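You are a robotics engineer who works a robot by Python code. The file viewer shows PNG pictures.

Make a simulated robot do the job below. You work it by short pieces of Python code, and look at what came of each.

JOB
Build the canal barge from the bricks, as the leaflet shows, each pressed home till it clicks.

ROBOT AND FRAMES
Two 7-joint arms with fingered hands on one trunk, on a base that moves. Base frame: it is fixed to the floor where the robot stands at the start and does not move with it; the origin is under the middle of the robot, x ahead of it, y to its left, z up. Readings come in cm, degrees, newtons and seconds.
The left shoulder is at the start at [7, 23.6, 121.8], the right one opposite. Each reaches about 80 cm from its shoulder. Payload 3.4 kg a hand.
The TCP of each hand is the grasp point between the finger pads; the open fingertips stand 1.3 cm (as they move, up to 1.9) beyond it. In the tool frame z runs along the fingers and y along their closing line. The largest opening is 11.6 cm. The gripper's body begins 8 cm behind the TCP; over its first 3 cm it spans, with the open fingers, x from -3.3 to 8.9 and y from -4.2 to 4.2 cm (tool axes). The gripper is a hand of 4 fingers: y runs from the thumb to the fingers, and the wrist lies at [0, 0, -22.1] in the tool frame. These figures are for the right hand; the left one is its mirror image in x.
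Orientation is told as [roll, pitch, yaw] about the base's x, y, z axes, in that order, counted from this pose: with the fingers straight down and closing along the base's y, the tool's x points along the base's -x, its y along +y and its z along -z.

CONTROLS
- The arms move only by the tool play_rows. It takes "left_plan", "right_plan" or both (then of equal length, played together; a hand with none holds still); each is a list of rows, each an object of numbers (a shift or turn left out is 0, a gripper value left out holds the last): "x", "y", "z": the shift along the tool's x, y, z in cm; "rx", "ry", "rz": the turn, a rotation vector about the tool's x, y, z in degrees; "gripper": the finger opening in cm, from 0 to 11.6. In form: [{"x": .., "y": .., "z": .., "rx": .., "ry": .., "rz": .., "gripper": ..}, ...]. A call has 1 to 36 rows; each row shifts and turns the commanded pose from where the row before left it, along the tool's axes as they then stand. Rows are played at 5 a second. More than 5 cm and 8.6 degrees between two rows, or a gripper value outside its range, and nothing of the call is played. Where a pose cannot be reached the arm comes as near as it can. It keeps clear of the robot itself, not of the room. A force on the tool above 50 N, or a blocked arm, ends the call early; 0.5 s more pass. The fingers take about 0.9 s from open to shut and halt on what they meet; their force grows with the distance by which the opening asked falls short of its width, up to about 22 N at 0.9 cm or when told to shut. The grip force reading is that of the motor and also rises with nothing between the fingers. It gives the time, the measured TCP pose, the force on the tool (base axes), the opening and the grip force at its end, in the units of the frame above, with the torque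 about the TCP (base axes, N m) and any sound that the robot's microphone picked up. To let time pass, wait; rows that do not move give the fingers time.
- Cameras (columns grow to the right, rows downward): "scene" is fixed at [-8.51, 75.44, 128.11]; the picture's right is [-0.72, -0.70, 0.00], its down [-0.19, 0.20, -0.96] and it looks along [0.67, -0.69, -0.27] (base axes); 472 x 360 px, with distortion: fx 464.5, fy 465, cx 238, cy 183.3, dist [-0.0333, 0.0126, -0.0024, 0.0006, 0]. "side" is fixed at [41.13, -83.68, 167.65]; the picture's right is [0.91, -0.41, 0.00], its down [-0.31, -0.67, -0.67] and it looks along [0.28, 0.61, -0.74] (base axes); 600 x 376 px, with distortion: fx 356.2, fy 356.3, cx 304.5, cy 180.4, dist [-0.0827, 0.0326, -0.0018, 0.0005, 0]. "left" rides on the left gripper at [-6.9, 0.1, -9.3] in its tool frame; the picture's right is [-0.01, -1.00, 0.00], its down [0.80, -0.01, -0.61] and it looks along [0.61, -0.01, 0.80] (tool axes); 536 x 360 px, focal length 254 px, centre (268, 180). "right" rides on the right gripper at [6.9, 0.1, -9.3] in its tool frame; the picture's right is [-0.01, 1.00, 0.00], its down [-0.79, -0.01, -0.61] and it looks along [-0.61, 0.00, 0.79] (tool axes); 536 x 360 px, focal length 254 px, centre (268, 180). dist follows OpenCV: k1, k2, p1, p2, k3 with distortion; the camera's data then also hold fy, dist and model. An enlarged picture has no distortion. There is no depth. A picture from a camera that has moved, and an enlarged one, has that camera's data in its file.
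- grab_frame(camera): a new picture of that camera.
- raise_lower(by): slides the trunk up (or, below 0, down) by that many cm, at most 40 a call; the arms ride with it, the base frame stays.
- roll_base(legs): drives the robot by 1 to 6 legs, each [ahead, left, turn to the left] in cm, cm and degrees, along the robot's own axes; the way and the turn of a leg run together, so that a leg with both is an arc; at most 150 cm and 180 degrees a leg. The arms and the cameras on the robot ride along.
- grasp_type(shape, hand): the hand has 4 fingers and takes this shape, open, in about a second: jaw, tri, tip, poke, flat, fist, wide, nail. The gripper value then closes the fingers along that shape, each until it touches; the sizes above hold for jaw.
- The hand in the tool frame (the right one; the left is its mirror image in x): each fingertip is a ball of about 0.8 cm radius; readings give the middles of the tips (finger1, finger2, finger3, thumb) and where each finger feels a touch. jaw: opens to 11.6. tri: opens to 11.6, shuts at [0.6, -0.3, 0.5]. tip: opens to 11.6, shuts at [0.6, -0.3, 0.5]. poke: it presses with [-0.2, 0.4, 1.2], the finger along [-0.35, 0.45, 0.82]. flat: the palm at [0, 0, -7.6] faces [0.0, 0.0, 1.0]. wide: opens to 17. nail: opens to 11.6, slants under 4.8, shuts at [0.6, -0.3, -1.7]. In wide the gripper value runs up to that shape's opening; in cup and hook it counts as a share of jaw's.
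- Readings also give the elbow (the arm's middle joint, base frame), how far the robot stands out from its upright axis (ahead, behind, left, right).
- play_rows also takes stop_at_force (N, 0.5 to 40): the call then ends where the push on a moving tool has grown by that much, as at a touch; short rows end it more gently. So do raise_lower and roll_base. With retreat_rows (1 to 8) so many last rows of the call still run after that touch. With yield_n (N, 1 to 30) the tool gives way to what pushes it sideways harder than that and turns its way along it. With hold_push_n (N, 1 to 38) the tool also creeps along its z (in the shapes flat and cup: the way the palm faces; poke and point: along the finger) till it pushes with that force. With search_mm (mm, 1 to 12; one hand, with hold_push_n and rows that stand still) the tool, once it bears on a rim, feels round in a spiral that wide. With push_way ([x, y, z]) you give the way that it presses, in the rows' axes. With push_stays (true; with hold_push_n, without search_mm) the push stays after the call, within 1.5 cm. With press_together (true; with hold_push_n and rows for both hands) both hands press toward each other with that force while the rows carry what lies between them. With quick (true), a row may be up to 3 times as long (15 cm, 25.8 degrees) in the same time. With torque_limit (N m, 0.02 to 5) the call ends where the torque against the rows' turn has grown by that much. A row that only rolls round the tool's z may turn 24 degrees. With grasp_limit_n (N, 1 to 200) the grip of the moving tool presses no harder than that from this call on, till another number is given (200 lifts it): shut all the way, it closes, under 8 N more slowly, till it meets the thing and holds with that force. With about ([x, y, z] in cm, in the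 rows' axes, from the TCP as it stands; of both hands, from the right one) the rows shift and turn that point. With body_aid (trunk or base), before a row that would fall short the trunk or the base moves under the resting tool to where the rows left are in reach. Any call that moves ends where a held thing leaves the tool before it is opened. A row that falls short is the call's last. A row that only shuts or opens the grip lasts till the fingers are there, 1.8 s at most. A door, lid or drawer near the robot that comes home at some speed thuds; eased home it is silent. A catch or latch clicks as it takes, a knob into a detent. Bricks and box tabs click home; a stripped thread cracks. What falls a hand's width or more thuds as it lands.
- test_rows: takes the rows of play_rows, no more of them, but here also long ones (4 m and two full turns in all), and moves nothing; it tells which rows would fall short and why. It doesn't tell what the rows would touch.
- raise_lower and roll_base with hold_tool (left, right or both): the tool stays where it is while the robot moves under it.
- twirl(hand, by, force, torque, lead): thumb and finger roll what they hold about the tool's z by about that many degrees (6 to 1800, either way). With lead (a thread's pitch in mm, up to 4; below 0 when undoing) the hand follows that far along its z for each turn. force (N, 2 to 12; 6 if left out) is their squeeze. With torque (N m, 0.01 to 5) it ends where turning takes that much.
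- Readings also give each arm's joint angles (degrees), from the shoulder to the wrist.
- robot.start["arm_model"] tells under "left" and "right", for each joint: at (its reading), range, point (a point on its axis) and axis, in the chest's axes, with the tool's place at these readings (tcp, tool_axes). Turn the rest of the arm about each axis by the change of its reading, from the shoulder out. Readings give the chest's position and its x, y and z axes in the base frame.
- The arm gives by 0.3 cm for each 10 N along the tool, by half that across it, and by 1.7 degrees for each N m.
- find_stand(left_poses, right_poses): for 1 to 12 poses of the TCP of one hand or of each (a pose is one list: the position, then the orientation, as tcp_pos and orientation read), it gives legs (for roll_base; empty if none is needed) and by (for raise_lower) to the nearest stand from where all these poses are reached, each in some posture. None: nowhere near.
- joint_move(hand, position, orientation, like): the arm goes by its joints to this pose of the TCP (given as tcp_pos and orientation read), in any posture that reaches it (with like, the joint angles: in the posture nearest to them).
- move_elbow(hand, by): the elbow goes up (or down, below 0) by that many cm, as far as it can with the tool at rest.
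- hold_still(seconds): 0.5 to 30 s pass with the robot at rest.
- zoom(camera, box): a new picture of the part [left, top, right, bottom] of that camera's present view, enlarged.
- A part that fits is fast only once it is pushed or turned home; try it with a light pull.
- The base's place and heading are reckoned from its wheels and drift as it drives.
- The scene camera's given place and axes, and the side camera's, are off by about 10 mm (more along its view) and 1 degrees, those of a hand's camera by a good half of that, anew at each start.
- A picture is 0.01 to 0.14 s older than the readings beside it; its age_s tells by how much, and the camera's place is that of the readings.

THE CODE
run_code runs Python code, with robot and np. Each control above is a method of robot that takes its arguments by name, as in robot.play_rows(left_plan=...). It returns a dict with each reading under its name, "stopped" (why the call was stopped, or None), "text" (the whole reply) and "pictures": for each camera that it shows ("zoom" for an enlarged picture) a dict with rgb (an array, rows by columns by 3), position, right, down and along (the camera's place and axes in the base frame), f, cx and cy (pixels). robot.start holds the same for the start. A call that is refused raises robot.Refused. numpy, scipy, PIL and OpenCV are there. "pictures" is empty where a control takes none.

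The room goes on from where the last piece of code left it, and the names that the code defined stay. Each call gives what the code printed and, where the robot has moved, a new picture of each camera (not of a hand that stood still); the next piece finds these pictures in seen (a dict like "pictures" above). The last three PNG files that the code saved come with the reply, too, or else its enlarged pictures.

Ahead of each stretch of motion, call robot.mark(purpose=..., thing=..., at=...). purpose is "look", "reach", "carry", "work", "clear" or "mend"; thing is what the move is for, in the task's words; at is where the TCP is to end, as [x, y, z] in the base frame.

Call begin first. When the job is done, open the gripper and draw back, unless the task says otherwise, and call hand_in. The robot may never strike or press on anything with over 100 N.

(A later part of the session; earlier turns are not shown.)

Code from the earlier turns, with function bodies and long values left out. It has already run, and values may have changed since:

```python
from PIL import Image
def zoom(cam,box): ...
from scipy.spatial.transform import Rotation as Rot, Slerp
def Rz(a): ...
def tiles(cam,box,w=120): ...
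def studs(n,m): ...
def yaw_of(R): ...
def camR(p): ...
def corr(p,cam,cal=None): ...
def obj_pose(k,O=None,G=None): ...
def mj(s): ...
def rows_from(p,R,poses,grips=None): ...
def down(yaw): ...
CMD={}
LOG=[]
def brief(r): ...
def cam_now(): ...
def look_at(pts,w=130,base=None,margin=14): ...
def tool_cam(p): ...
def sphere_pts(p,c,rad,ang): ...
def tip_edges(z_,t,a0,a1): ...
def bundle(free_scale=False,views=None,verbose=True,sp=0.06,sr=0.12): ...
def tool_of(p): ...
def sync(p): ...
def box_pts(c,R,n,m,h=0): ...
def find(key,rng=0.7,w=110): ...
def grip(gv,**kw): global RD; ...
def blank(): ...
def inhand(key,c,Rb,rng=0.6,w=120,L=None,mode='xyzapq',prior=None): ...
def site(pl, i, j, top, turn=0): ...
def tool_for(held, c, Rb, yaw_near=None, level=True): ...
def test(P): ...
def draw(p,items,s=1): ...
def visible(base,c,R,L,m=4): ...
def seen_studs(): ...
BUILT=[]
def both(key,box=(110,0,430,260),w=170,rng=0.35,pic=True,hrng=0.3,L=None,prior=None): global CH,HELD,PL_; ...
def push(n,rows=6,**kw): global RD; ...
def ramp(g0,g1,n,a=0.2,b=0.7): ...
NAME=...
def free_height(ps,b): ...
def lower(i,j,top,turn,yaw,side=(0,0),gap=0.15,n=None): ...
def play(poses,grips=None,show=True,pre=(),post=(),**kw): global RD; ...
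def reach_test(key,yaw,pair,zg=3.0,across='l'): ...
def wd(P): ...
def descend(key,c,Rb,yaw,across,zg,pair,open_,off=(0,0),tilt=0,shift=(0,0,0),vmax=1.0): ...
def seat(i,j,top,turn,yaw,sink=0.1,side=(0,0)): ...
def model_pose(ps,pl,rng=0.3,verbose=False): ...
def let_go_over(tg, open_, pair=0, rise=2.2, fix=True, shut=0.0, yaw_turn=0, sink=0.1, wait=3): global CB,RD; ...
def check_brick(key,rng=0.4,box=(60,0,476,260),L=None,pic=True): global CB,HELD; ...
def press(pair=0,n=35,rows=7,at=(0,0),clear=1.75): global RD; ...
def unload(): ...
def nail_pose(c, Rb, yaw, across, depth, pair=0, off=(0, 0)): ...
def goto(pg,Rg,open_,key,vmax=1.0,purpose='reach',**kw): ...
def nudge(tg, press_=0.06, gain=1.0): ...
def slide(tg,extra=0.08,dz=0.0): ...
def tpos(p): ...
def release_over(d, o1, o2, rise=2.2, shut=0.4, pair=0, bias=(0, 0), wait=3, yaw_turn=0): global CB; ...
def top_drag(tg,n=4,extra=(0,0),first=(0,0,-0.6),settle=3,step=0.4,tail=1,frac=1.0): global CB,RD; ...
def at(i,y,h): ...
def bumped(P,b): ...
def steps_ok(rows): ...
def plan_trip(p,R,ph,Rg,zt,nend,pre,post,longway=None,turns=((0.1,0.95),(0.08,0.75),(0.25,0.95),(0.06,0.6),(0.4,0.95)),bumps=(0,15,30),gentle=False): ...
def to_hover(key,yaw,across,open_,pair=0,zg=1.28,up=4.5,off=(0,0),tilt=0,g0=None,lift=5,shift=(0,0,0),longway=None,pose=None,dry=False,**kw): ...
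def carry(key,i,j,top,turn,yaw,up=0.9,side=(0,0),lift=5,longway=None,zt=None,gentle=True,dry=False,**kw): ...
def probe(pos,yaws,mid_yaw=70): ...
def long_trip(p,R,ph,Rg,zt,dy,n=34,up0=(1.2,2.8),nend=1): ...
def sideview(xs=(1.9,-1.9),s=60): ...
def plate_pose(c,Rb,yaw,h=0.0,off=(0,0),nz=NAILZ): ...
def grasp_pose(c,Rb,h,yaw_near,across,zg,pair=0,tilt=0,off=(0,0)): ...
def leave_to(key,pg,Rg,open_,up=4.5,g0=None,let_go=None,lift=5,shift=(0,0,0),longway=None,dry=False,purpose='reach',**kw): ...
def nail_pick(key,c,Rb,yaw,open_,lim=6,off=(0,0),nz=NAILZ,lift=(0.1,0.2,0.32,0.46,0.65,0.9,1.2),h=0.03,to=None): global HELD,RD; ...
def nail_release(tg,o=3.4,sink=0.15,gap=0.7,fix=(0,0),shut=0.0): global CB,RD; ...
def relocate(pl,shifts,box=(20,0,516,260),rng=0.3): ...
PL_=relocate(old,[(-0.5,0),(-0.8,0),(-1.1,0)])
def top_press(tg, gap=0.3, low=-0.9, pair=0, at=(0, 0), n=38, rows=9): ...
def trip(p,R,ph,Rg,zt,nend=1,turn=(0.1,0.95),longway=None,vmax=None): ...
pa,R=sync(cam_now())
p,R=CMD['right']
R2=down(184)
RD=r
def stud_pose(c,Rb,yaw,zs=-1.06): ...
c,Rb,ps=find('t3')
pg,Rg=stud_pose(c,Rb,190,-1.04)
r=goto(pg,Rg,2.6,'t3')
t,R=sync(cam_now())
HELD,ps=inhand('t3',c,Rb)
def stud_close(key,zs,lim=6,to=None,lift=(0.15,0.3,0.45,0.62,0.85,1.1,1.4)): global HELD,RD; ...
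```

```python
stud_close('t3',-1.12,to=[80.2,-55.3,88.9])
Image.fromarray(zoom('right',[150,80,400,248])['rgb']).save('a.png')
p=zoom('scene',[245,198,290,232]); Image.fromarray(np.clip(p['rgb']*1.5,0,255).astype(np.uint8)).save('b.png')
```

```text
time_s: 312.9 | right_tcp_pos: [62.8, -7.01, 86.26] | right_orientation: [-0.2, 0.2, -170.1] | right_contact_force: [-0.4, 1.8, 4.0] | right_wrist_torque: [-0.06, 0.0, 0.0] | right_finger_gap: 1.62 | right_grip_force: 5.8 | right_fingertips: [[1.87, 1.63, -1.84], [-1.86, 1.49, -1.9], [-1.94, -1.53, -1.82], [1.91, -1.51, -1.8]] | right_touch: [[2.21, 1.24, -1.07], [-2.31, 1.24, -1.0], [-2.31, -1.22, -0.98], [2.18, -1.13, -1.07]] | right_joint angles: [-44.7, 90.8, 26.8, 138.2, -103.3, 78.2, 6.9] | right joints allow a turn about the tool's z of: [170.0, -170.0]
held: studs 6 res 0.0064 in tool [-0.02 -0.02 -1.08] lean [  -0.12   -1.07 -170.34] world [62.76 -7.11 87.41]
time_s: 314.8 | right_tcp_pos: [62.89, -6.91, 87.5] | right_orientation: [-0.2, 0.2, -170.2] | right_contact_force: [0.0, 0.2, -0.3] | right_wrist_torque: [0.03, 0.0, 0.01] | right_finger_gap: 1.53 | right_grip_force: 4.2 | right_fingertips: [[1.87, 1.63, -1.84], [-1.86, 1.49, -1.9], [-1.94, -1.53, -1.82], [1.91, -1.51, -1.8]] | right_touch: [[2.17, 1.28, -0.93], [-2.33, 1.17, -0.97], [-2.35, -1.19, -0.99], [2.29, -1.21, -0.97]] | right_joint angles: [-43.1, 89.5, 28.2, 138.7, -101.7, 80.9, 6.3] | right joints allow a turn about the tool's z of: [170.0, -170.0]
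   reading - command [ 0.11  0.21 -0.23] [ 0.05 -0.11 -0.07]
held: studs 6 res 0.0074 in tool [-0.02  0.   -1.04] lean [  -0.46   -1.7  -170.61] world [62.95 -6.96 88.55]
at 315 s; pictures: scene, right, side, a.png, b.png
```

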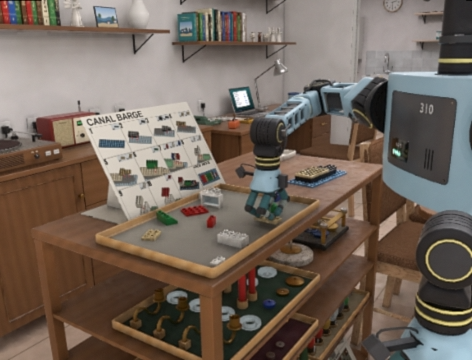

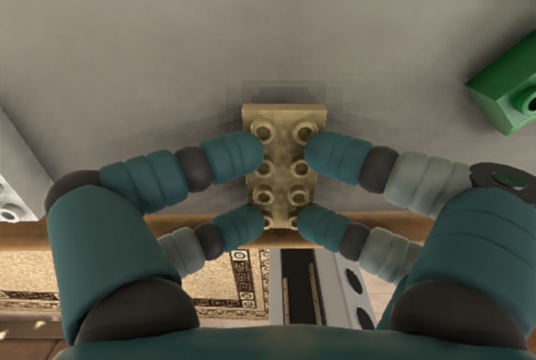

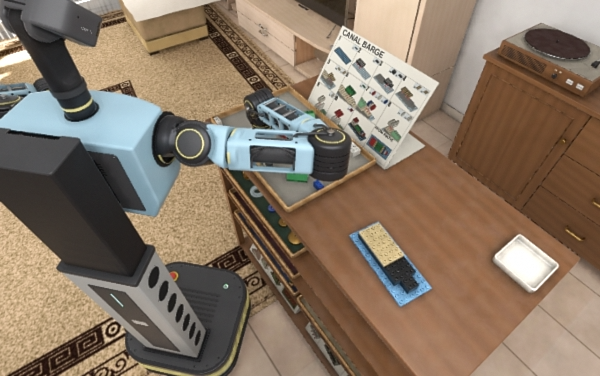

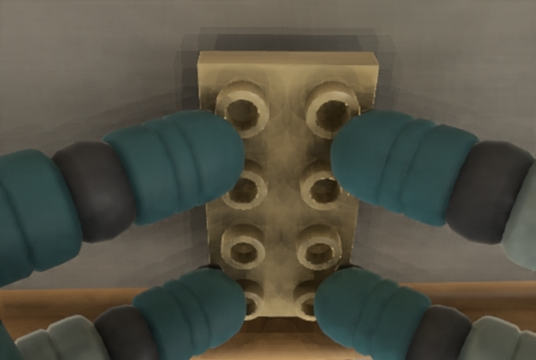

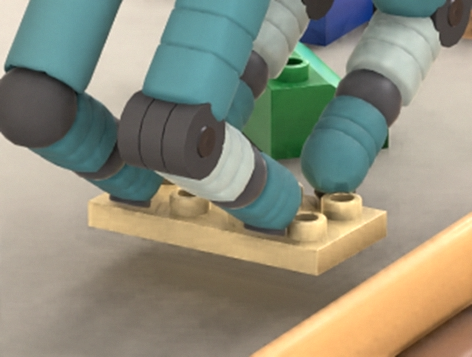

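```python
VM=3.2
r=carry('t3',8.5,2.5,2.56,90,184,up=0.8,lift=2.4,side=(0.1,0)); VM=4.3
both('t3',box=(20,0,516,260),prior=[0,0,0,0,.02,.02])
p=zoom('scene',[287,145,347,190]); Image.fromarray(p['rgb']).save('b.png')
```

```text
turn (0.12, 0.88) bump 0 rows 24
time_s: 320.9 | right_tcp_pos: [80.04, -55.49, 89.93] | right_orientation: [0.5, 1.5, -175.2] | right_contact_force: [-0.3, 0.6, -0.2] | right_wrist_torque: [0.03, 0.01, -0.01] | right_finger_gap: 1.13 | right_grip_force: 6.0 | right_fingertips: [[1.91, 1.58, -1.67], [-1.82, 0.99, -2.03], [-1.91, -1.0, -2.0], [1.95, -1.39, -1.75]] | right_touch: [[2.21, 1.29, -0.79], -, -, [2.23, -1.2, -0.92]] | right_joint angles: [-58.3, 37.4, 91.6, 82.1, -119.6, 104.5, -103.6] | right joints allow a turn about the tool's z of: [290.0, -70.0]
   reading - command [-0.13 -0.05  0.28] [-0.31  0.13  0.22]
model: studs 33 res 0.005 moved [ 0.07 -0.03  0.09] lean [  0.01  -0.02 -85.75]
Traceback (most recent call last):
  File "code145", line 3, in <module>
    both('t3',box=(20,0,516,260),prior=[0,0,0,0,.02,.02])
    ~~~~^^^^^^^^^^^^^^^^^^^^^^^^^^^^^^^^^^^^^^^^^^^^^^^^^
  File "code28", line 28, in both
    HELD,_=inhand(key,t+Rt@HELD[0],Rt@HELD[1],rng=hrng,L=L,prior=prior); CH=(t+Rt@HELD[0],Rt@HELD[1]); c2,R2=PL_
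           ~~~~~~^^^^^^^^^^^^^^^^^^^^^^^^^^^^^^^^^^^^^^^^^^^^^^^^^^^^^^
  File "code24", line 10, in inhand
    print('held: studs',len(m[2]),'res',round(m[3].mean(),4),'in tool',R.T@(m[0]-t),'lean',Rot.from_matrix(m[1]).as_euler('ZYX',degrees=True)[::-1],'world',m[0])
                            ~^^^
TypeError: 'NoneType' object is not subscriptable
at 321 s; pictures: scene, right, side, 1729_zoom.png, 1732_zoom.png, 1733_zoom.png
```

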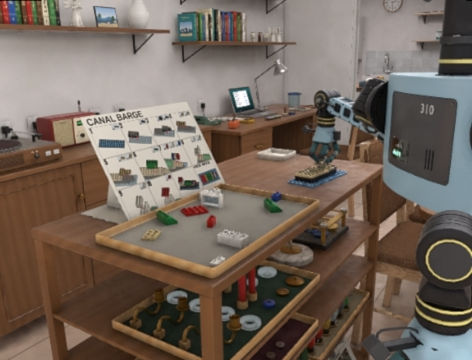

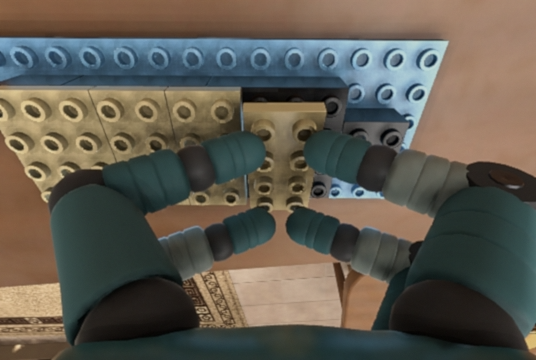

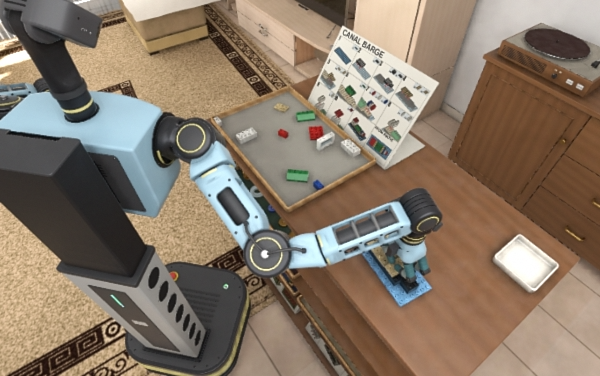

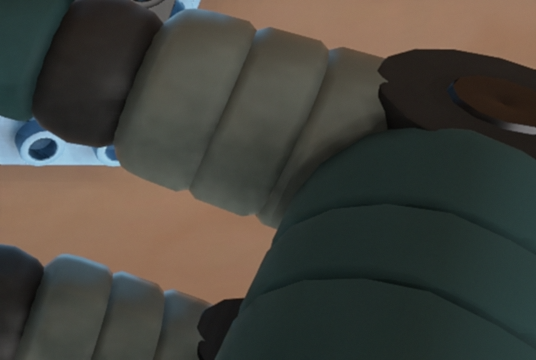

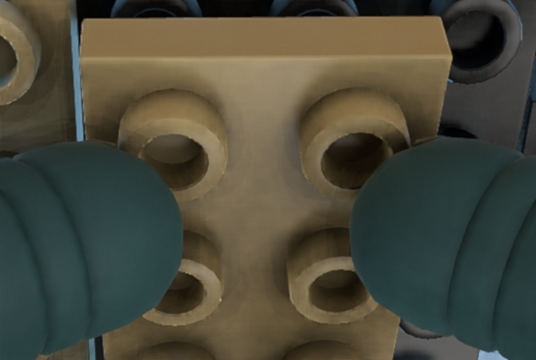

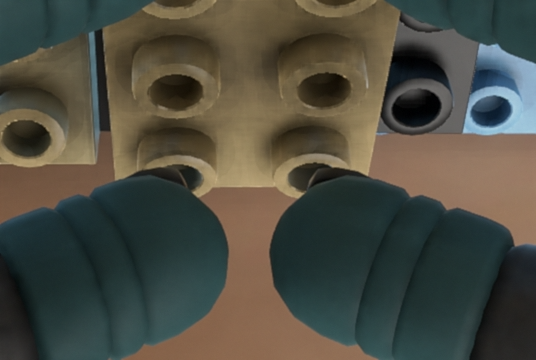

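```python
t,R=sync(cam_now()); H0=HELD; best=None
piv=np.array([2.3,0,-0.9])
for a in (4,8,12,16):
    Ry=Rot.from_euler('y',a,degrees=True).as_matrix(); h=(piv+Ry@(H0[0]-piv),Ry@H0[1])
    try:
        H,ps=inhand('t3',t+R@h[0],R@h[1],rng=0.4); print(a); best=H
    except Exception as e: print(a,'fail')
p=zoom('scene',[295,150,345,188]); Image.fromarray(np.clip(p['rgb']*1.5,0,255).astype(np.uint8)).save('b.png')
Image.fromarray(draw(corr(zoom('right',[170,60,400,215]),'right'),[(t+R@best[0],R@best[1],studs(4,2),(0,255,255))],1.6)).save('a.png')
```

```text
held: studs 3 res 0.0 in tool [-0.05  0.01 -0.5 ] lean [   0.24   12.55 -174.66] world [ 79.94 -55.6   90.58]
4
held: studs 7 res 0.0064 in tool [-0.15  0.02 -0.37] lean [  -0.78   11.69 -175.39] world [ 79.85 -55.62  90.44]
8
held: studs 7 res 0.0067 in tool [-0.16  0.02 -0.34] lean [  -0.94   11.48 -175.43] world [ 79.83 -55.62  90.41]
12
held: studs 7 res 0.0067 in tool [-0.16  0.02 -0.35] lean [  -0.99   11.51 -175.44] world [ 79.84 -55.62  90.42]
16
at 321 s; pictures: b.png, a.png
```

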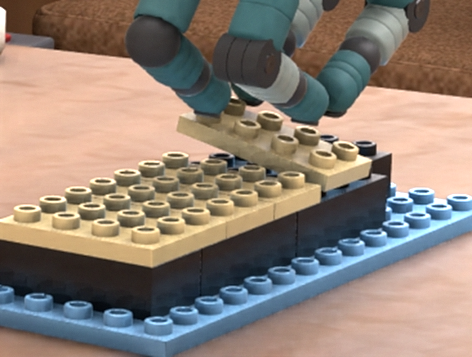

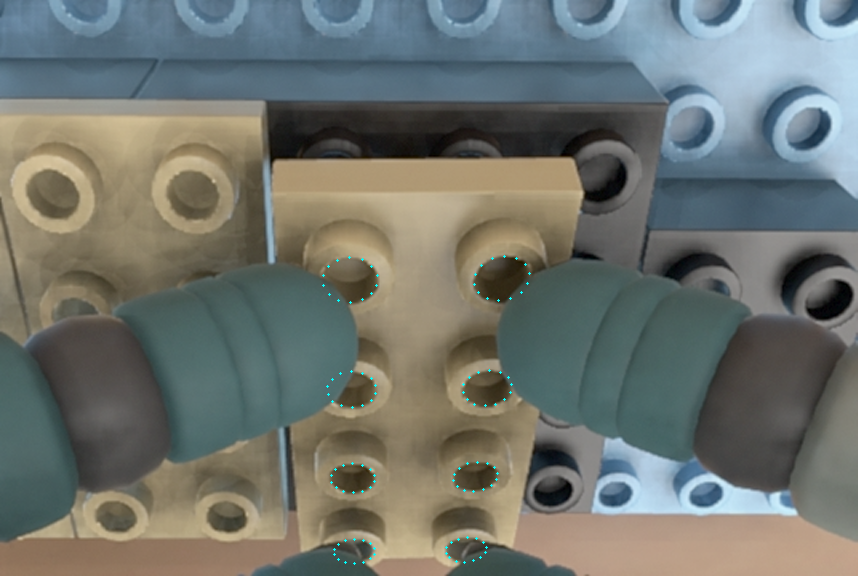

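```python
HELD=best; cb=t+R@HELD[0]; Rb_=R@HELD[1]
e=max([cb+Rb_@np.array([s*2.4,0,0]) for s in (1,-1)],key=lambda v:v[2]); tgt=site(PL_,8.5,4,2.56+0.3)[0]; d=tgt-e
print('pinch',PL_[1].T@(e-PL_[0])/[1.6,1.6,1]+[6.5,2.5,0],'delta',PL_[1].T@d,'yaw',yaw_of(Rb_)-yaw_of(PL_[1]))
dyaw=-((yaw_of(Rb_)-yaw_of(PL_[1]))%90+45)%90+45 if False else -(((yaw_of(Rb_)-yaw_of(PL_[1]))+45)%90-45); print(dyaw)
pin=R.T@(e-t); R2=Rz(dyaw)@R
P=[(e+d*[a,a,b]-R2@pin,R2) for a,b in ((.4,.2),(.8,.45),(1,.7),(1,.9),(1,1.0),(1,1.05))]
robot.mark(purpose='carry',thing=NAME['t3'],at=P[-1][0].round(2).tolist())
r=play(P)
t,R=sync(cam_now()); CB=site(PL_,8.5,2.5,2.93,90); check_brick('t3',rng=0.4,box=(20,0,516,260))
p=zoom('scene',[295,150,345,188]); Image.fromarray(np.clip(p['rgb']*1.5,0,255).astype(np.uint8)).save('b.png')
```

```text
pinch [8.63 3.75 3.89] delta [-0.21  0.4  -1.03] yaw -89.6951152401062
-0.3048847598937954
time_s: 322.3 | right_tcp_pos: [80.34, -55.19, 88.81] | right_orientation: [0.4, 1.6, -175.6] | right_contact_force: [0.4, -0.2, 2.8] | right_wrist_torque: [0.03, 0.01, 0.02] | right_finger_gap: 1.1 | right_grip_force: 6.0 | right_fingertips: [[1.86, 1.51, -1.76], [-1.82, 0.99, -2.03], [-1.91, -1.0, -2.0], [1.99, -1.46, -1.62]] | right_touch: [[2.15, 1.33, -0.86], [-2.25, 0.64, -1.04], -, [2.09, -1.32, -0.81]] | right_joint angles: [-57.5, 37.7, 89.8, 80.9, -120.0, 102.9, -103.1] | right joints allow a turn about the tool's z of: [290.0, -70.0]
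   reading - command [-0.04  0.15 -0.19] [ 0.14 -0.03 -0.04]
model: studs 31 res 0.0052 moved [ 0.03  0.13 -0.04] lean [ -0.06   0.05 -85.51]
held: studs 6 res 0.011 in tool [-0.17 -0.04 -0.88] lean [-2.69  1.49  4.57] world [ 80.16 -55.21  89.85]
brick at i,j,top 8.470812149913577 2.4674038295827225 2.88 turn [90.08  1.43 -2.73]
at 322 s; pictures: scene, right, side, a.png, b.png
```

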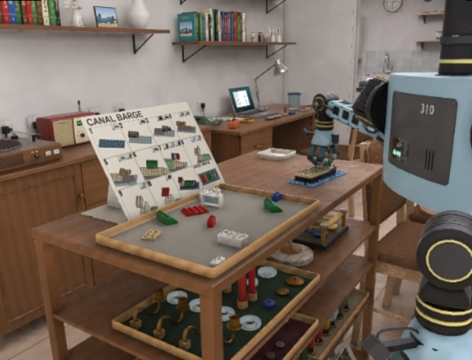

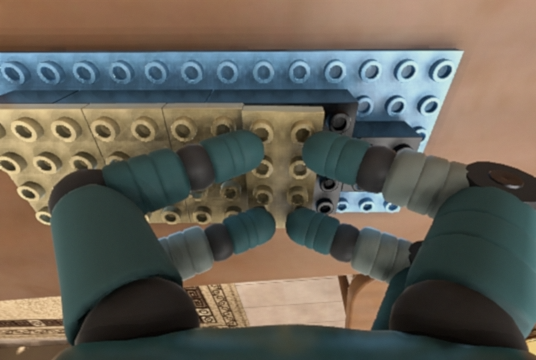

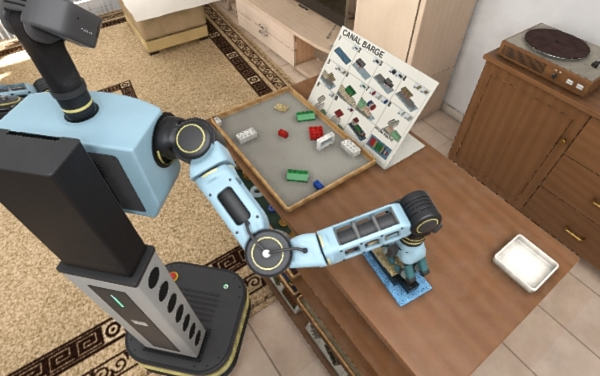

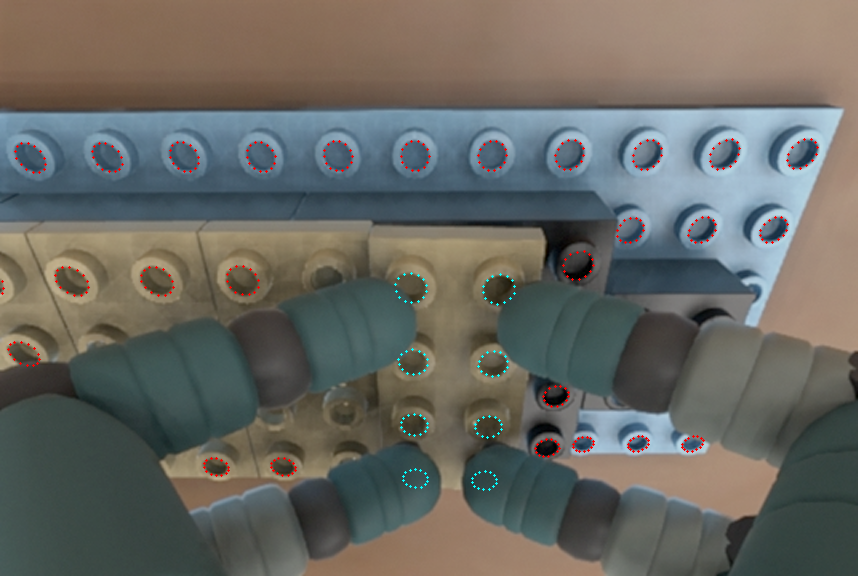

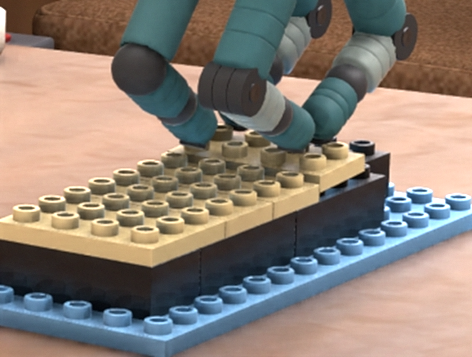

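```python
robot.mark(purpose='work',thing=NAME['t3'],at=[80.3,-55.2,88.3])
r=push(38,10)
CB=site(PL_,8.5,2.5,2.6,90); check_brick('t3',rng=0.3,box=(20,0,516,260))
p=zoom('scene',[295,150,345,188]); Image.fromarray(np.clip(p['rgb']*1.5,0,255).astype(np.uint8)).save('b.png')
```

```text
time_s: 324.5 | right_tcp_pos: [80.32, -55.15, 88.19] | right_orientation: [0.9, 2.4, -175.5] | right_contact_force: [-1.2, 0.2, 36.7] | right_mean force: [-0.05, -0.62, 25.13] | right_wrist_torque: [-0.06, -0.16, -0.05] | right_finger_gap: 1.52 | right_grip_force: 5.9 | right_fingertips: [[1.88, 1.73, -2.03], [-1.79, 0.76, -2.36], [-1.91, -0.76, -2.42], [1.91, -1.29, -2.04]] | right_touch: [[2.13, 1.35, -1.21], [-2.29, 0.68, -1.45], [-2.3, -0.38, -1.47], [2.11, -1.11, -1.16]] | right_joint angles: [-56.9, 37.7, 88.0, 79.6, -120.3, 100.4, -103.5] | right joints allow a turn about the tool's z of: [300.0, -70.0] | heard: click
model: studs 25 res 0.0052 moved [-0.01 -0.12  0.1 ] lean [ -0.04  -0.07 -85.56]
held: studs 5 res 0.0066 in tool [-0.13  0.15 -1.33] lean [0.61 0.45 3.93] world [ 80.18 -55.36  89.63]
brick at i,j,top 8.495403975155856 2.4878884864622184 2.551 turn [89.49  0.41  0.68]
at 325 s; pictures: scene, right, side, a.png, b.png
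```

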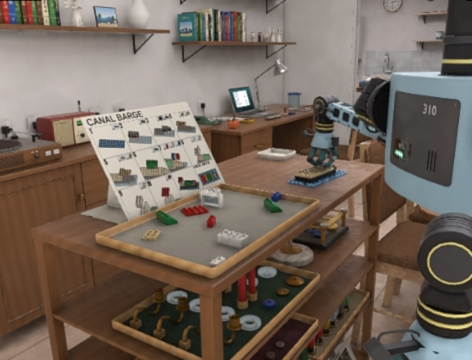

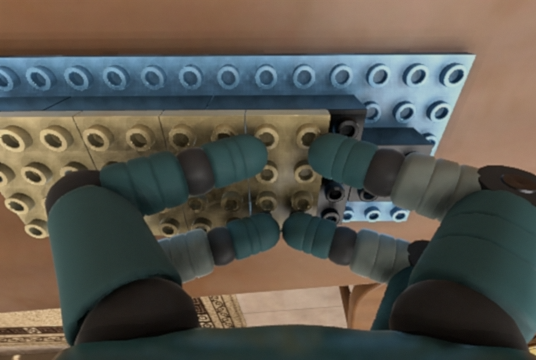

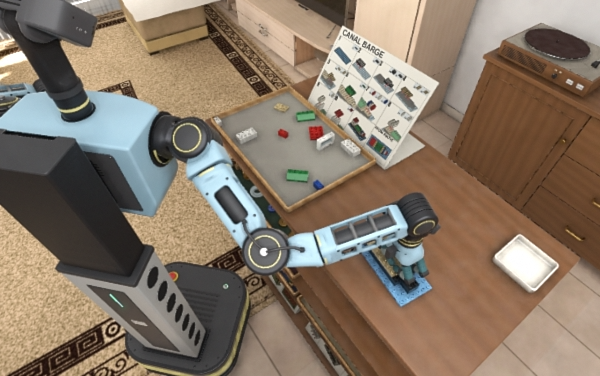

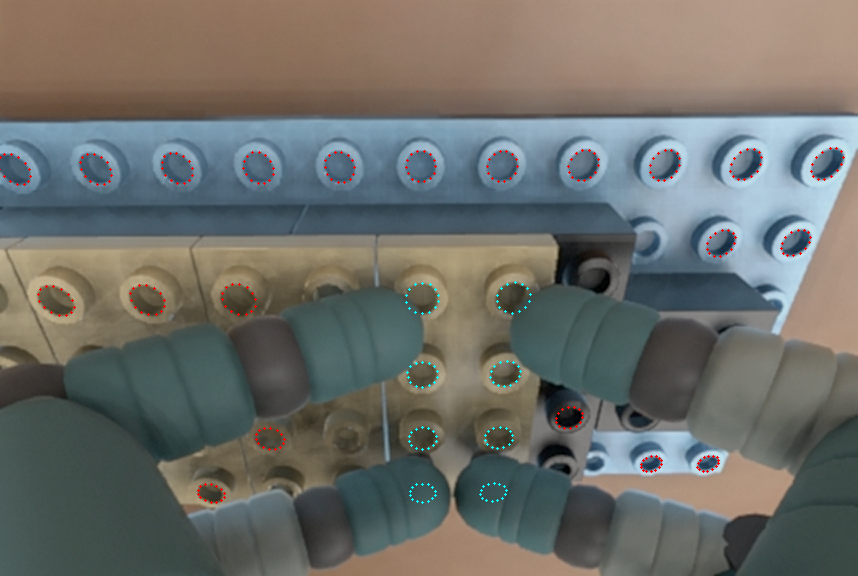

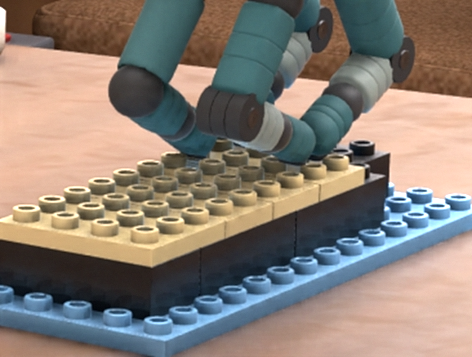

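```python
BUILT.append(dict(key='t3',i=(8,9),j=(1,4),top=2.56))
def leave_to(key,pg,Rg,open_,up=4.5,g0=None,let_go=None,lift=5,shift=(0,0,0),longway=None,dry=False,purpose='reach',**kw):
    ph=pg+[0,0,up]+np.array(shift); pa,R=sync(cam_now()); unload(); p,R=CMD['right']; pre=[]; gs=[]
    if let_go is not None:
        pre=[(p+(pa-p)*.55,R),(pa,R),(pa+[0,0,.35],R),(pa+[0,0,.9],R)]; gs=[None]+[let_go]*3; p=pre[-1][0]; g0=let_go
    P=plan_trip(p,R,ph,Rg,max(p[2],ph[2])+lift,1,pre,[(pg,Rg)],longway,**kw)
    if dry: return P
    robot.mark(purpose=purpose,thing=NAME[key],at=pg.round(1).tolist())
    return play(pre+P,gs+ramp(g0,open_,len(P)))
KEY='t23'; c,Rb=obj_pose('t23'); pg,Rg=plate_pose(c,Rb,125)
r=leave_to('t23',pg,Rg,3.6,let_go=2.4,up=4.0,lift=4)
c,Rb,ps=find('t23')
Image.fromarray(zoom('right',[40,0,496,306])['rgb']).save('a.png')
```

```text
Traceback (most recent call last):
  File "code149", line 11, in <module>
    r=leave_to('t23',pg,Rg,3.6,let_go=2.4,up=4.0,lift=4)
  File "code149", line 6, in leave_to
    P=plan_trip(p,R,ph,Rg,max(p[2],ph[2])+lift,1,pre,[(pg,Rg)],longway,**kw)
  File "code105", line 17, in plan_trip
    raise RuntimeError(str(first)[:600])
RuntimeError: right hand would fall short: row 27, 29 (row 27: joint 1, 2 at its end (1 is at the shoulder); short by 1.3 cm and 0.0 degrees; another posture of the arm reaches the last pose; with body_aid the robot looks for a place from which the rows are in reach)
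right fingertips at the last pose, as now bent (base frame): [[77.3, 14.8, 87.8], [75.8, 18.4, 88.1], [77.1, 19.3, 88.2], [79.7, 16.5, 87.8]]
at 325 s; pictures: scene, side
```

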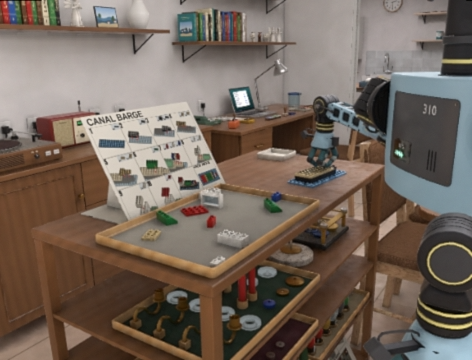

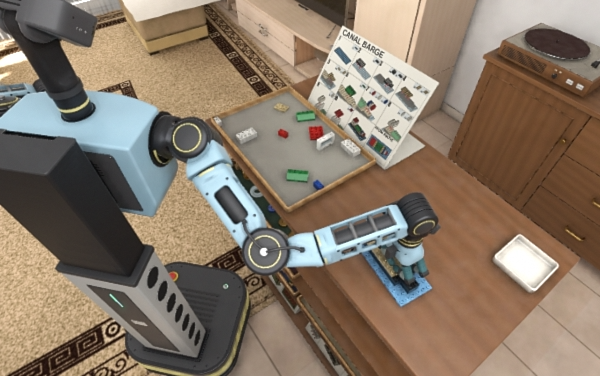

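```python
c,Rb=obj_pose('t23'); pg,Rg=plate_pose(c,Rb,125); ph=pg+[0,0,9.5]
pa,R=sync(cam_now()); unload(); p,R=CMD['right']
pre=[(p+(pa-p)*.55,R),(pa,R),(pa+[0,0,.35],R),(pa+[0,0,.9],R)]; gs=[None]+[2.4]*3
P=plan_trip(pre[-1][0],R,ph,Rg,95.5,1,pre,[(pg+[0,0,5.5],Rg)])
robot.mark(purpose='reach',thing=NAME['t23'],at=pg.round(1).tolist())
r=play(pre+P,gs+ramp(2.4,3.6,len(P)))
r=robot.raise_lower(by=-5.5); RD=r; brief(r)
c,Rb,ps=find('t23')
Image.fromarray(zoom('right',[40,0,496,306])['rgb']).save('a.png')
```

```text
Traceback (most recent call last):
  File "code150", line 4, in <module>
    P=plan_trip(pre[-1][0],R,ph,Rg,95.5,1,pre,[(pg+[0,0,5.5],Rg)])
  File "code105", line 17, in plan_trip
    raise RuntimeError(str(first)[:600])
RuntimeError: right hand would fall short: row 29 (row 29: joint 1, 2 at its end (1 is at the shoulder); short by 3.0 cm and 0.0 degrees; another posture of the arm reaches the last pose; with body_aid the robot looks for a place from which the rows are in reach)
right fingertips at the last pose, as now bent (base frame): [[77.3, 14.8, 93.3], [75.9, 18.4, 93.6], [77.2, 19.3, 93.7], [79.8, 16.5, 93.3]]
at 325 s; pictures: scene, side
```

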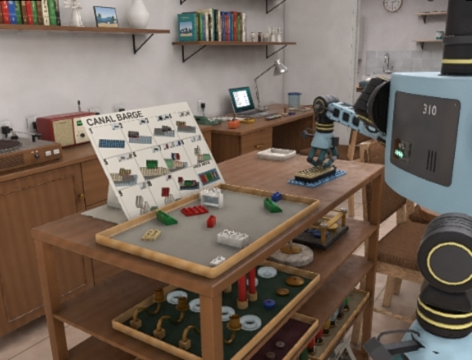

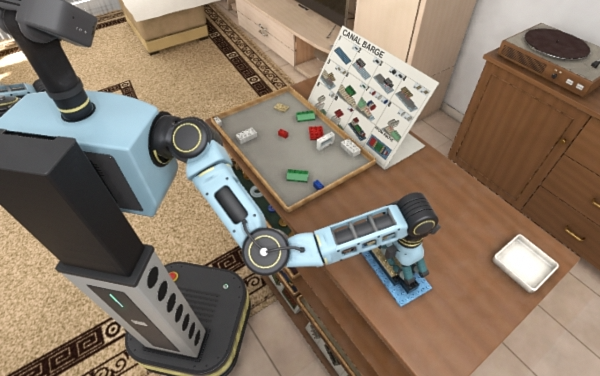

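```python
sync(cam_now()); p,R=CMD['right']
def probe(pos,z,y,via=(73,-12),mid_yaw=None,n=1):
    mid_yaw=y if mid_yaw is None else mid_yaw
    P=[(p+[0,0,4],R),(np.array([78,-40,94.]),down(170)),(np.r_[via,94.],down(mid_yaw)),(np.r_[pos[:2],z+4],down(y)),(np.r_[pos[:2],z],down(y))]
    tr=robot.test_rows(right_plan=rows_from(p,R,P))['text'].split('\n')[0]
    print(np.round(pos[:2]),z,y,via,tr[:200])
for z in (85.7,89,92): 
    for via in ((73,-12),(82,-5),(66,0)): probe(np.array([77.4,17.4]),z,125,via)
probe(np.array([82,9.3]),88,77); probe(np.array([82,9.3]),88,257,mid_yaw=220); probe(np.array([54,17]),88,104); probe(np.array([60.8,5]),88,101)
def P6(x,y,z,yaw): return [x,y,z,0,0,yaw]
print(robot.find_stand(right_poses=[P6(77.4,17.4,85.7,125),P6(80.4,-59.3,88.5,94)])['text'])
blank()
```

```text
[77. 17.] 85.7 125 (73, -12) right hand would fall short: row 4, 5 (row 4: joint 1, 2 at its end (1 is at the shoulder); short by 2.2 cm and 0.0 degrees; another posture of the arm reaches the last pose; with body_aid the robot l
[77. 17.] 85.7 125 (82, -5) right hand would fall short: row 4, 5 (row 4: joint 1, 2 at its end (1 is at the shoulder); short by 2.5 cm and 0.0 degrees; another posture of the arm reaches the last pose; with body_aid the robot l
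[77. 17.] 85.7 125 (66, 0) right hand would fall short: row 4, 5 (row 4: joint 1, 2 at its end (1 is at the shoulder); short by 2.2 cm and 0.0 degrees; another posture of the arm reaches the last pose; with body_aid the robot l
[77. 17.] 89 125 (73, -12) right hand would fall short: row 4, 5 (row 4: joint 1, 2 at its end (1 is at the shoulder); short by 1.2 cm and 0.0 degrees; another posture of the arm reaches the last pose; with body_aid the robot l
[77. 17.] 89 125 (82, -5) right hand would fall short: row 4, 5 (row 4: joint 1, 2 at its end (1 is at the shoulder); short by 1.2 cm and 0.0 degrees; another posture of the arm reaches the last pose; with body_aid the robot l
[77. 17.] 89 125 (66, 0) right hand would fall short: row 4, 5 (row 4: joint 1, 2 at its end (1 is at the shoulder); short by 1.0 cm and 0.0 degrees; another posture of the arm reaches the last pose; with body_aid the robot l
[77. 17.] 92 125 (73, -12) right hand would fall short: row 4, 5 (row 4: joint 1, 2 at its end (1 is at the shoulder); short by 0.4 cm and 0.0 degrees; another posture of the arm reaches the last pose; with body_aid the robot l
[77. 17.] 92 125 (82, -5) right hand would fall short: row 5 (row 5: joint 1, 2 at its end (1 is at the shoulder); short by 4.1 cm and 0.0 degrees; another posture of the arm reaches the last pose; with body_aid the robot look
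[77. 17.] 92 125 (66, 0) right hand would fall short: row 5 (row 5: joint 1, 2 at its end (1 is at the shoulder); short by 4.1 cm and 0.0 degrees; another posture of the arm reaches the last pose; with body_aid the robot look
[82.  9.] 88 77 (73, -12) every row is in reach
[82.  9.] 88 257 (73, -12) every row is in reach
[54 17] 88 104 (73, -12) right hand would fall short: row 4, 5 (row 4: joint 1, 2 at its end (1 is at the shoulder); short by 1.8 cm and 0.0 degrees; another posture of the arm reaches the last pose; with body_aid the robot l
[61.  5.] 88 101 (73, -12) every row is in reach
legs: [[0.0, -7.5, 0.0], [0.0, 0.0, 15.0]]
by: 0.0
at 325 s; pictures: scene, side, a.png
```

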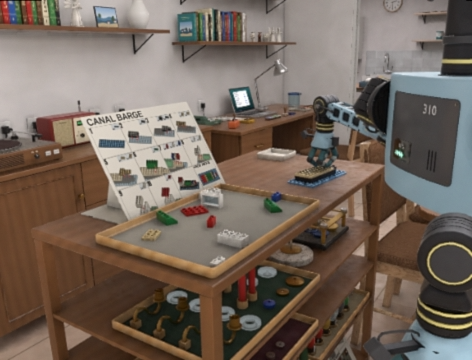

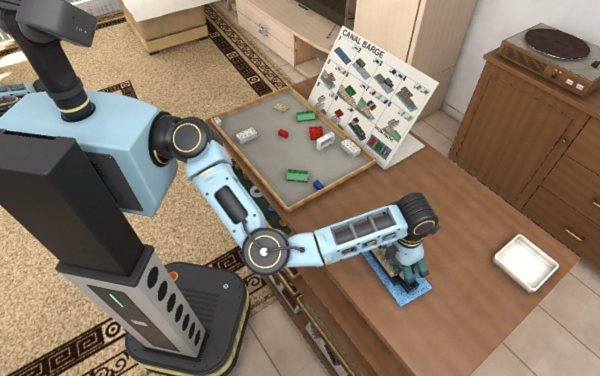

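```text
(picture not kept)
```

```python
pa,R=sync(cam_now()); unload(); p,R=CMD['right']; R2=down(180)
robot.mark(purpose='clear',thing=NAME['t3'],at=(pa+[0,0,5]).round(1).tolist())
r=play([(p+(pa-p)*.55,R),(pa,R),(pa+[0,0,.35],R),(pa+[0,0,.9],R),(pa+[0,0,2.2],R),(pa+[0,0,3.8],R2),(pa+[0,0,4.8],R2)],[None]+[2.4]*3+[3.6]*3,show=False)
both(None,box=(20,0,516,260),pic=False)
robot.mark(purpose='reach',thing=NAME['t23'],at=[77.4,17.4,85.7])
r=robot.roll_base(legs=[[0,0,6]]); RD=r; brief(r); print(r['robot x, y, heading'],r['chest position'])
sync(cam_now()); both(None,box=(20,0,516,260),rng=0.5)
ca=np.array(r['chest axes']); SHO=np.array(r['chest position'])+ca[0]*6.69-ca[1]*23.54+[0,0,-0.4]; print(SHO)
c,Rb=obj_pose('t23'); pg,Rg=plate_pose(c,Rb,125)
P=leave_to('t23',pg,Rg,3.6,g0=3.6,up=4.0,lift=1,dry=True)
```

```text
model: studs 47 res 0.0055 moved [ 0.01  0.13 -0.25] lean [  0.    -0.01 -85.55]
time_s: 327.4 | right_tcp_pos: [84.41, -48.71, 92.78] | right_orientation: [-0.3, -0.8, -173.9] | right_contact_force: [0.3, 0.1, 1.0] | right_wrist_torque: [0.02, 0.01, 0.0] | right_finger_gap: 3.47 | right_grip_force: 0.0 | right_fingertips: [[1.87, 2.55, -1.72], [-1.9, 2.51, -1.71], [-1.86, -2.54, -1.74], [1.84, -2.51, -1.76]] | right_joint angles: [-61.5, 41.9, 94.9, 78.4, -117.2, 108.7, -98.4]
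[20.08, -15.2, 62.9] [20.72, -16.7, 116.18]
model: studs 42 res 0.0051 moved [ 0.05 -0.06  0.15] lean [  0.03   0.01 -85.55]
[ 44.72 -21.49 115.62]
turn (0.1, 0.95) bump 0 rows 21
at 327 s; pictures: scene, right, left, side, a.png
```

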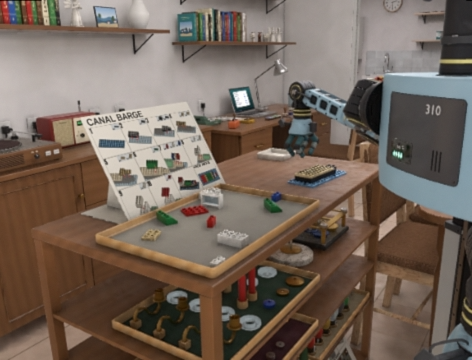

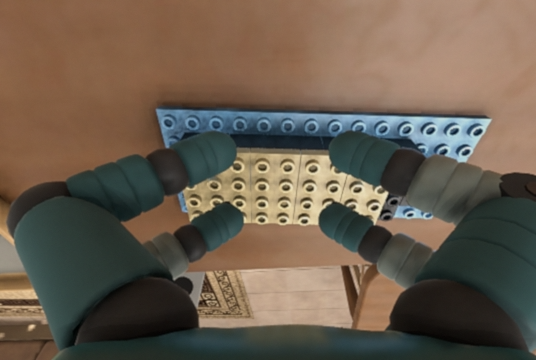

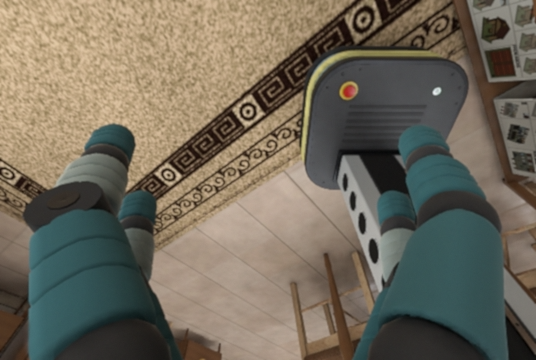

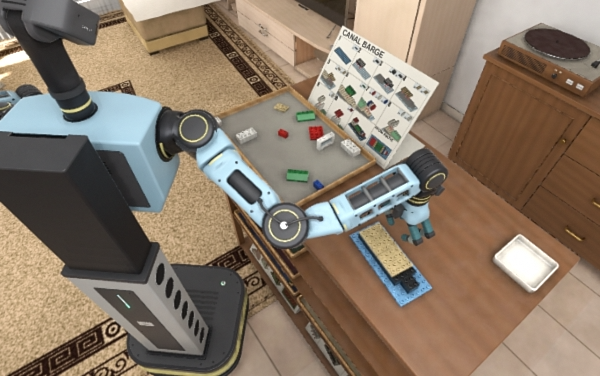

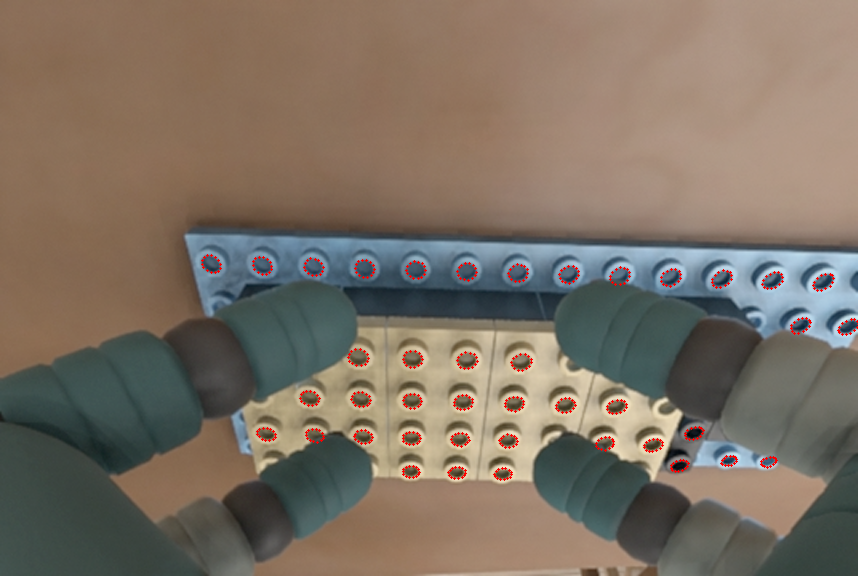

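```python
r=leave_to('t23',pg,Rg,3.6,g0=3.6,up=4.0,lift=1)
c,Rb,ps=find('t23')
Image.fromarray(zoom('right',[40,0,496,306])['rgb']).save('a.png')
```

```text
turn (0.1, 0.95) bump 0 rows 21
time_s: 333.0 | right_tcp_pos: [77.31, 17.47, 89.6] | right_orientation: [0.1, -0.2, 125.3] | right_contact_force: [-0.2, -0.2, 0.2] | right_wrist_torque: [-0.01, 0.01, -0.02] | right_finger_gap: 3.47 | right_grip_force: 0.0 | right_fingertips: [[1.87, 2.55, -1.72], [-1.9, 2.51, -1.71], [-1.86, -2.54, -1.74], [1.84, -2.51, -1.76]] | right_joint angles: [-65.6, 140.3, 37.7, 70.3, -57.7, 65.7, 42.1] | right joints allow a turn about the tool's z of: [130.0, -210.0]
   reading - command [-0.13  0.11 -0.1 ] [0.11 0.2  0.02]
t23 studs 6 at [77.45 17.34 87.38] yaw -54.64 vs map [ 0.01 -0.01 -0.04] 0.08 res 0.0018
at 333 s; pictures: scene, right, side, a.png
```

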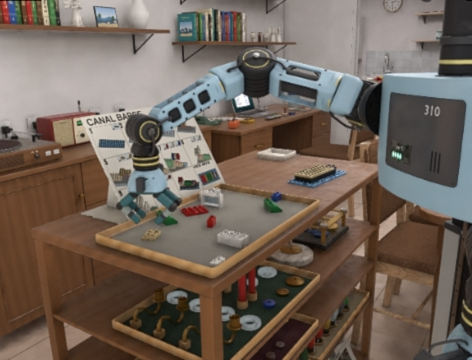

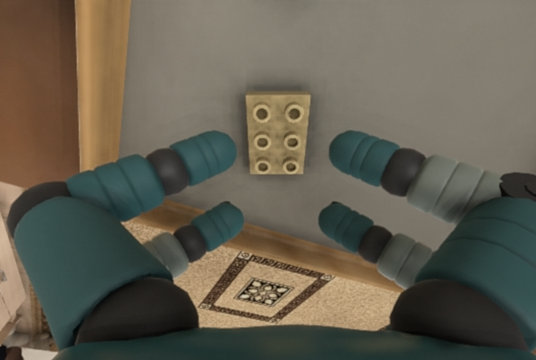

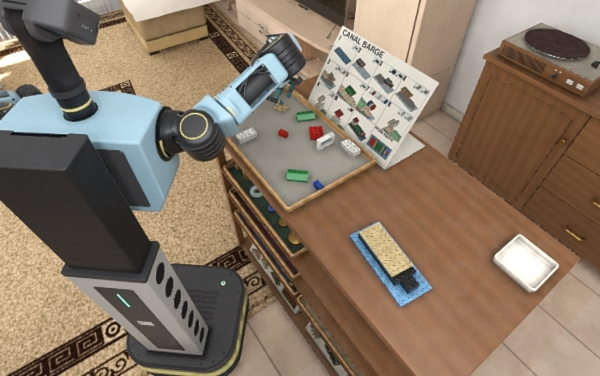

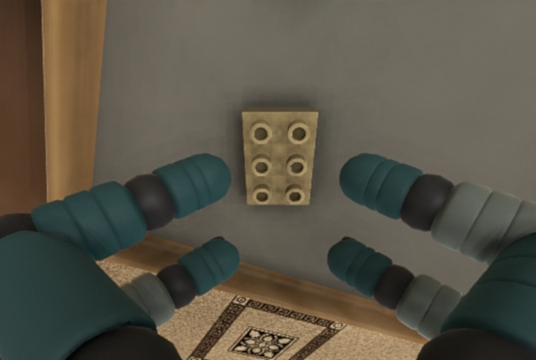

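```python
nail_pick('t23',c,Rb,125,3.6,lim=6,h=-0.03,to=[80.4,-59.3,88.4])
Image.fromarray(zoom('right',[150,80,400,248])['rgb']).save('a.png')
p=zoom('scene',[128,208,178,246]); Image.fromarray(np.clip(p['rgb']*1.4,0,255).astype(np.uint8)).save('b.png')
```

```text
time_s: 334.7 | right_tcp_pos: [77.62, 17.23, 85.77] | right_orientation: [-0.1, 0.2, 125.4] | right_contact_force: [-0.3, -0.5, 0.6] | right_wrist_torque: [0.04, 0.01, 0.01] | right_finger_gap: 3.44 | right_grip_force: 0.1 | right_fingertips: [[1.87, 2.55, -1.72], [-1.9, 2.51, -1.71], [-1.86, -2.54, -1.74], [1.84, -2.51, -1.76]] | right_touch: [-, [-2.11, 2.36, -0.79], [-2.02, -2.37, -0.8], -] | right_joint angles: [-67.9, 145.1, 29.5, 68.2, -50.3, 58.2, 38.8] | right joints allow a turn about the tool's z of: [130.0, -210.0]
   reading - command [ 0.17 -0.11  0.14] [-0.11 -0.2   0.04]
time_s: 335.6 | right_tcp_pos: [77.61, 17.23, 85.76] | right_orientation: [-0.2, 0.1, 125.4] | right_contact_force: [-0.1, 0.1, 2.2] | right_mean force: [0.06, -0.19, 2.25] | right_wrist_torque: [0.04, 0.0, 0.01] | right_finger_gap: 3.45 | right_grip_force: 0.0 | right_fingertips: [[1.87, 2.55, -1.72], [-1.9, 2.51, -1.71], [-1.86, -2.54, -1.74], [1.84, -2.51, -1.76]] | right_touch: [-, [-1.91, 2.4, -0.77], [-1.92, -2.41, -0.78], -] | right_joint angles: [-67.9, 145.0, 29.5, 68.3, -50.3, 58.1, 38.8] | right joints allow a turn about the tool's z of: [130.0, -210.0]
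time_s: 336.6 | right_tcp_pos: [77.6, 17.2, 85.79] | right_orientation: [-0.1, 0.2, 125.4] | right_contact_force: [0.0, 0.4, 3.4] | right_wrist_torque: [-0.04, 0.02, 0.07] | right_finger_gap: 2.59 | right_grip_force: 5.1 | right_fingertips: [[1.95, 1.99, -1.91], [-1.92, 2.05, -1.92], [-1.83, -2.01, -1.95], [1.97, -2.03, -1.8]] | right_touch: [[1.92, 1.52, -1.45], [-1.87, 1.55, -1.37], [-1.97, -1.62, -1.33], [1.89, -1.51, -1.45]] | right_joint angles: [-67.8, 145.0, 29.4, 68.3, -50.3, 58.2, 38.9] | right joints allow a turn about the tool's z of: [130.0, -210.0]
held: studs 6 res 0.0025 in tool [-0.11 -0.03 -1.66] lean [ -0.09   0.47 -54.96] world [77.41 17.32 87.35]
time_s: 338.5 | right_tcp_pos: [77.52, 17.31, 86.84] | right_orientation: [-0.1, 0.2, 125.4] | right_contact_force: [-0.1, -0.2, 0.4] | right_wrist_torque: [0.03, 0.02, 0.04] | right_finger_gap: 2.17 | right_grip_force: 6.3 | right_fingertips: [[1.84, 1.83, -1.76], [-1.87, 1.86, -1.78], [-1.88, -1.8, -1.82], [1.86, -1.81, -1.84]] | right_touch: [[1.89, 1.62, -0.95], [-1.51, 1.62, -0.98], [-1.95, -1.5, -0.96], [1.78, -1.54, -1.0]] | right_joint angles: [-66.2, 144.9, 29.3, 69.0, -50.2, 59.2, 39.0] | right joints allow a turn about the tool's z of: [130.0, -210.0]
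   reading - command [ 0.07  0.1  -0.05] [ 0.06 -0.15  0.02]
held: studs 6 res 0.0038 in tool [-0.13 -0.01 -1.35] lean [ -0.55   0.59 -54.76] world [77.56 17.4  88.17]
at 338 s; pictures: scene, right, side, a.png, b.png
```

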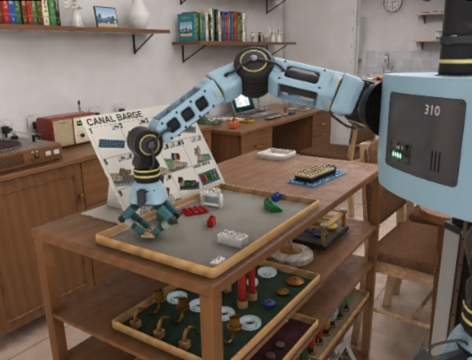

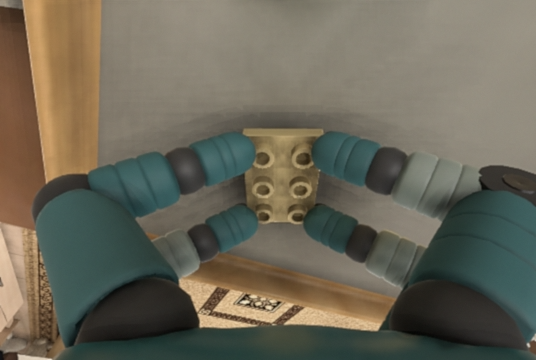

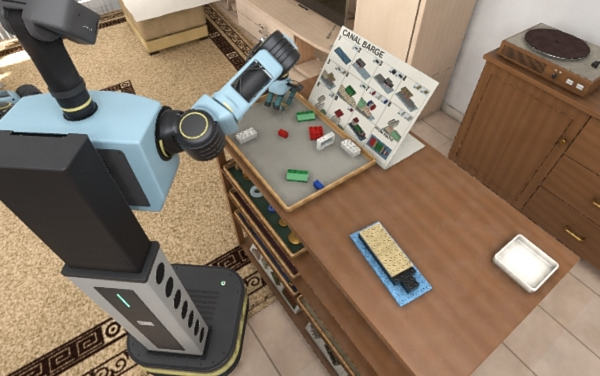

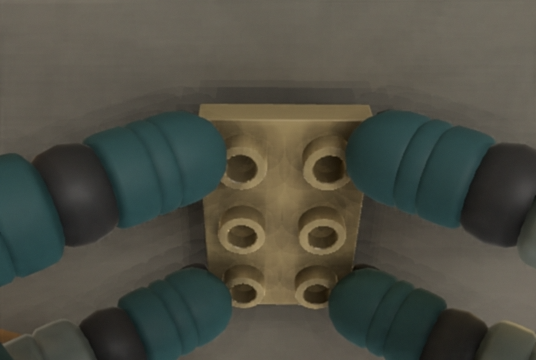

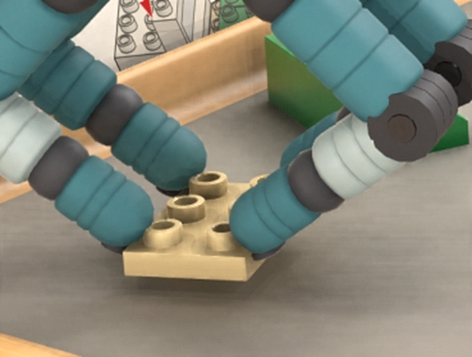

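```python
VM=3.6
P=carry('t23',11,2.5,2.56,0,94,up=0.9,lift=2.2,side=(0.3,0),dry=True); print(np.round([p for p,R in P[:12]],1).tolist())
r=carry('t23',11,2.5,2.56,0,94,up=0.9,lift=2.2,side=(0.3,0)); VM=4.3
p=zoom('scene',[295,145,350,187]); Image.fromarray(np.clip(p['rgb']*1.4,0,255).astype(np.uint8)).save('b.png')
both('t23',box=(40,0,496,280),hrng=0.5)
```

```text
turn (0.12, 0.88) bump 0 rows 31
[[77.6, 17.3, 86.9], [77.6, 17.3, 87.1], [77.6, 17.2, 87.8], [77.7, 16.6, 88.7], [77.7, 15.1, 89.5], [77.8, 13.1, 90.0], [77.9, 10.5, 90.3], [78.0, 7.4, 90.6], [78.1, 3.9, 90.8], [78.3, 0.4, 91.0], [78.4, -3.2, 91.1], [78.6, -6.7, 91.3]]
turn (0.12, 0.88) bump 0 rows 31
time_s: 345.7 | right_tcp_pos: [80.64, -59.71, 89.54] | right_orientation: [-0.7, 0.8, 94.7] | right_contact_force: [0.1, 0.0, 1.1] | right_wrist_torque: [0.05, -0.02, -0.01] | right_finger_gap: 2.07 | right_grip_force: 5.8 | right_fingertips: [[1.84, 1.83, -1.76], [-1.94, 1.68, -1.84], [-1.96, -1.7, -1.75], [1.86, -1.66, -1.8]] | right_touch: [[1.59, 1.57, -1.03], [-1.6, 1.46, -1.04], [-1.66, -1.41, -1.25], [1.6, -1.66, -1.09]] | right_joint angles: [59.9, 136.0, -114.7, 62.9, -46.5, 62.4, -30.5] | right joints allow a turn about the tool's z of: [230.0, -140.0]
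   reading - command [0.03 0.03 0.04] [-0.1  -0.17  0.15]
model: studs 27 res 0.0041 moved [-0.19 -0.16 -0.02] lean [ -0.04  -0.04 -85.49]
held: studs 6 res 0.0039 in tool [-0.08 -0.06 -1.4 ] lean [  1.16  -0.13 -85.18] world [ 80.71 -59.6   90.97]
brick at i,j,top 11.113335292954668 2.689319222680727 4.009 turn [ 0.31 -0.1   1.21]
at 346 s; pictures: scene, right, side, b.png, a.png
```

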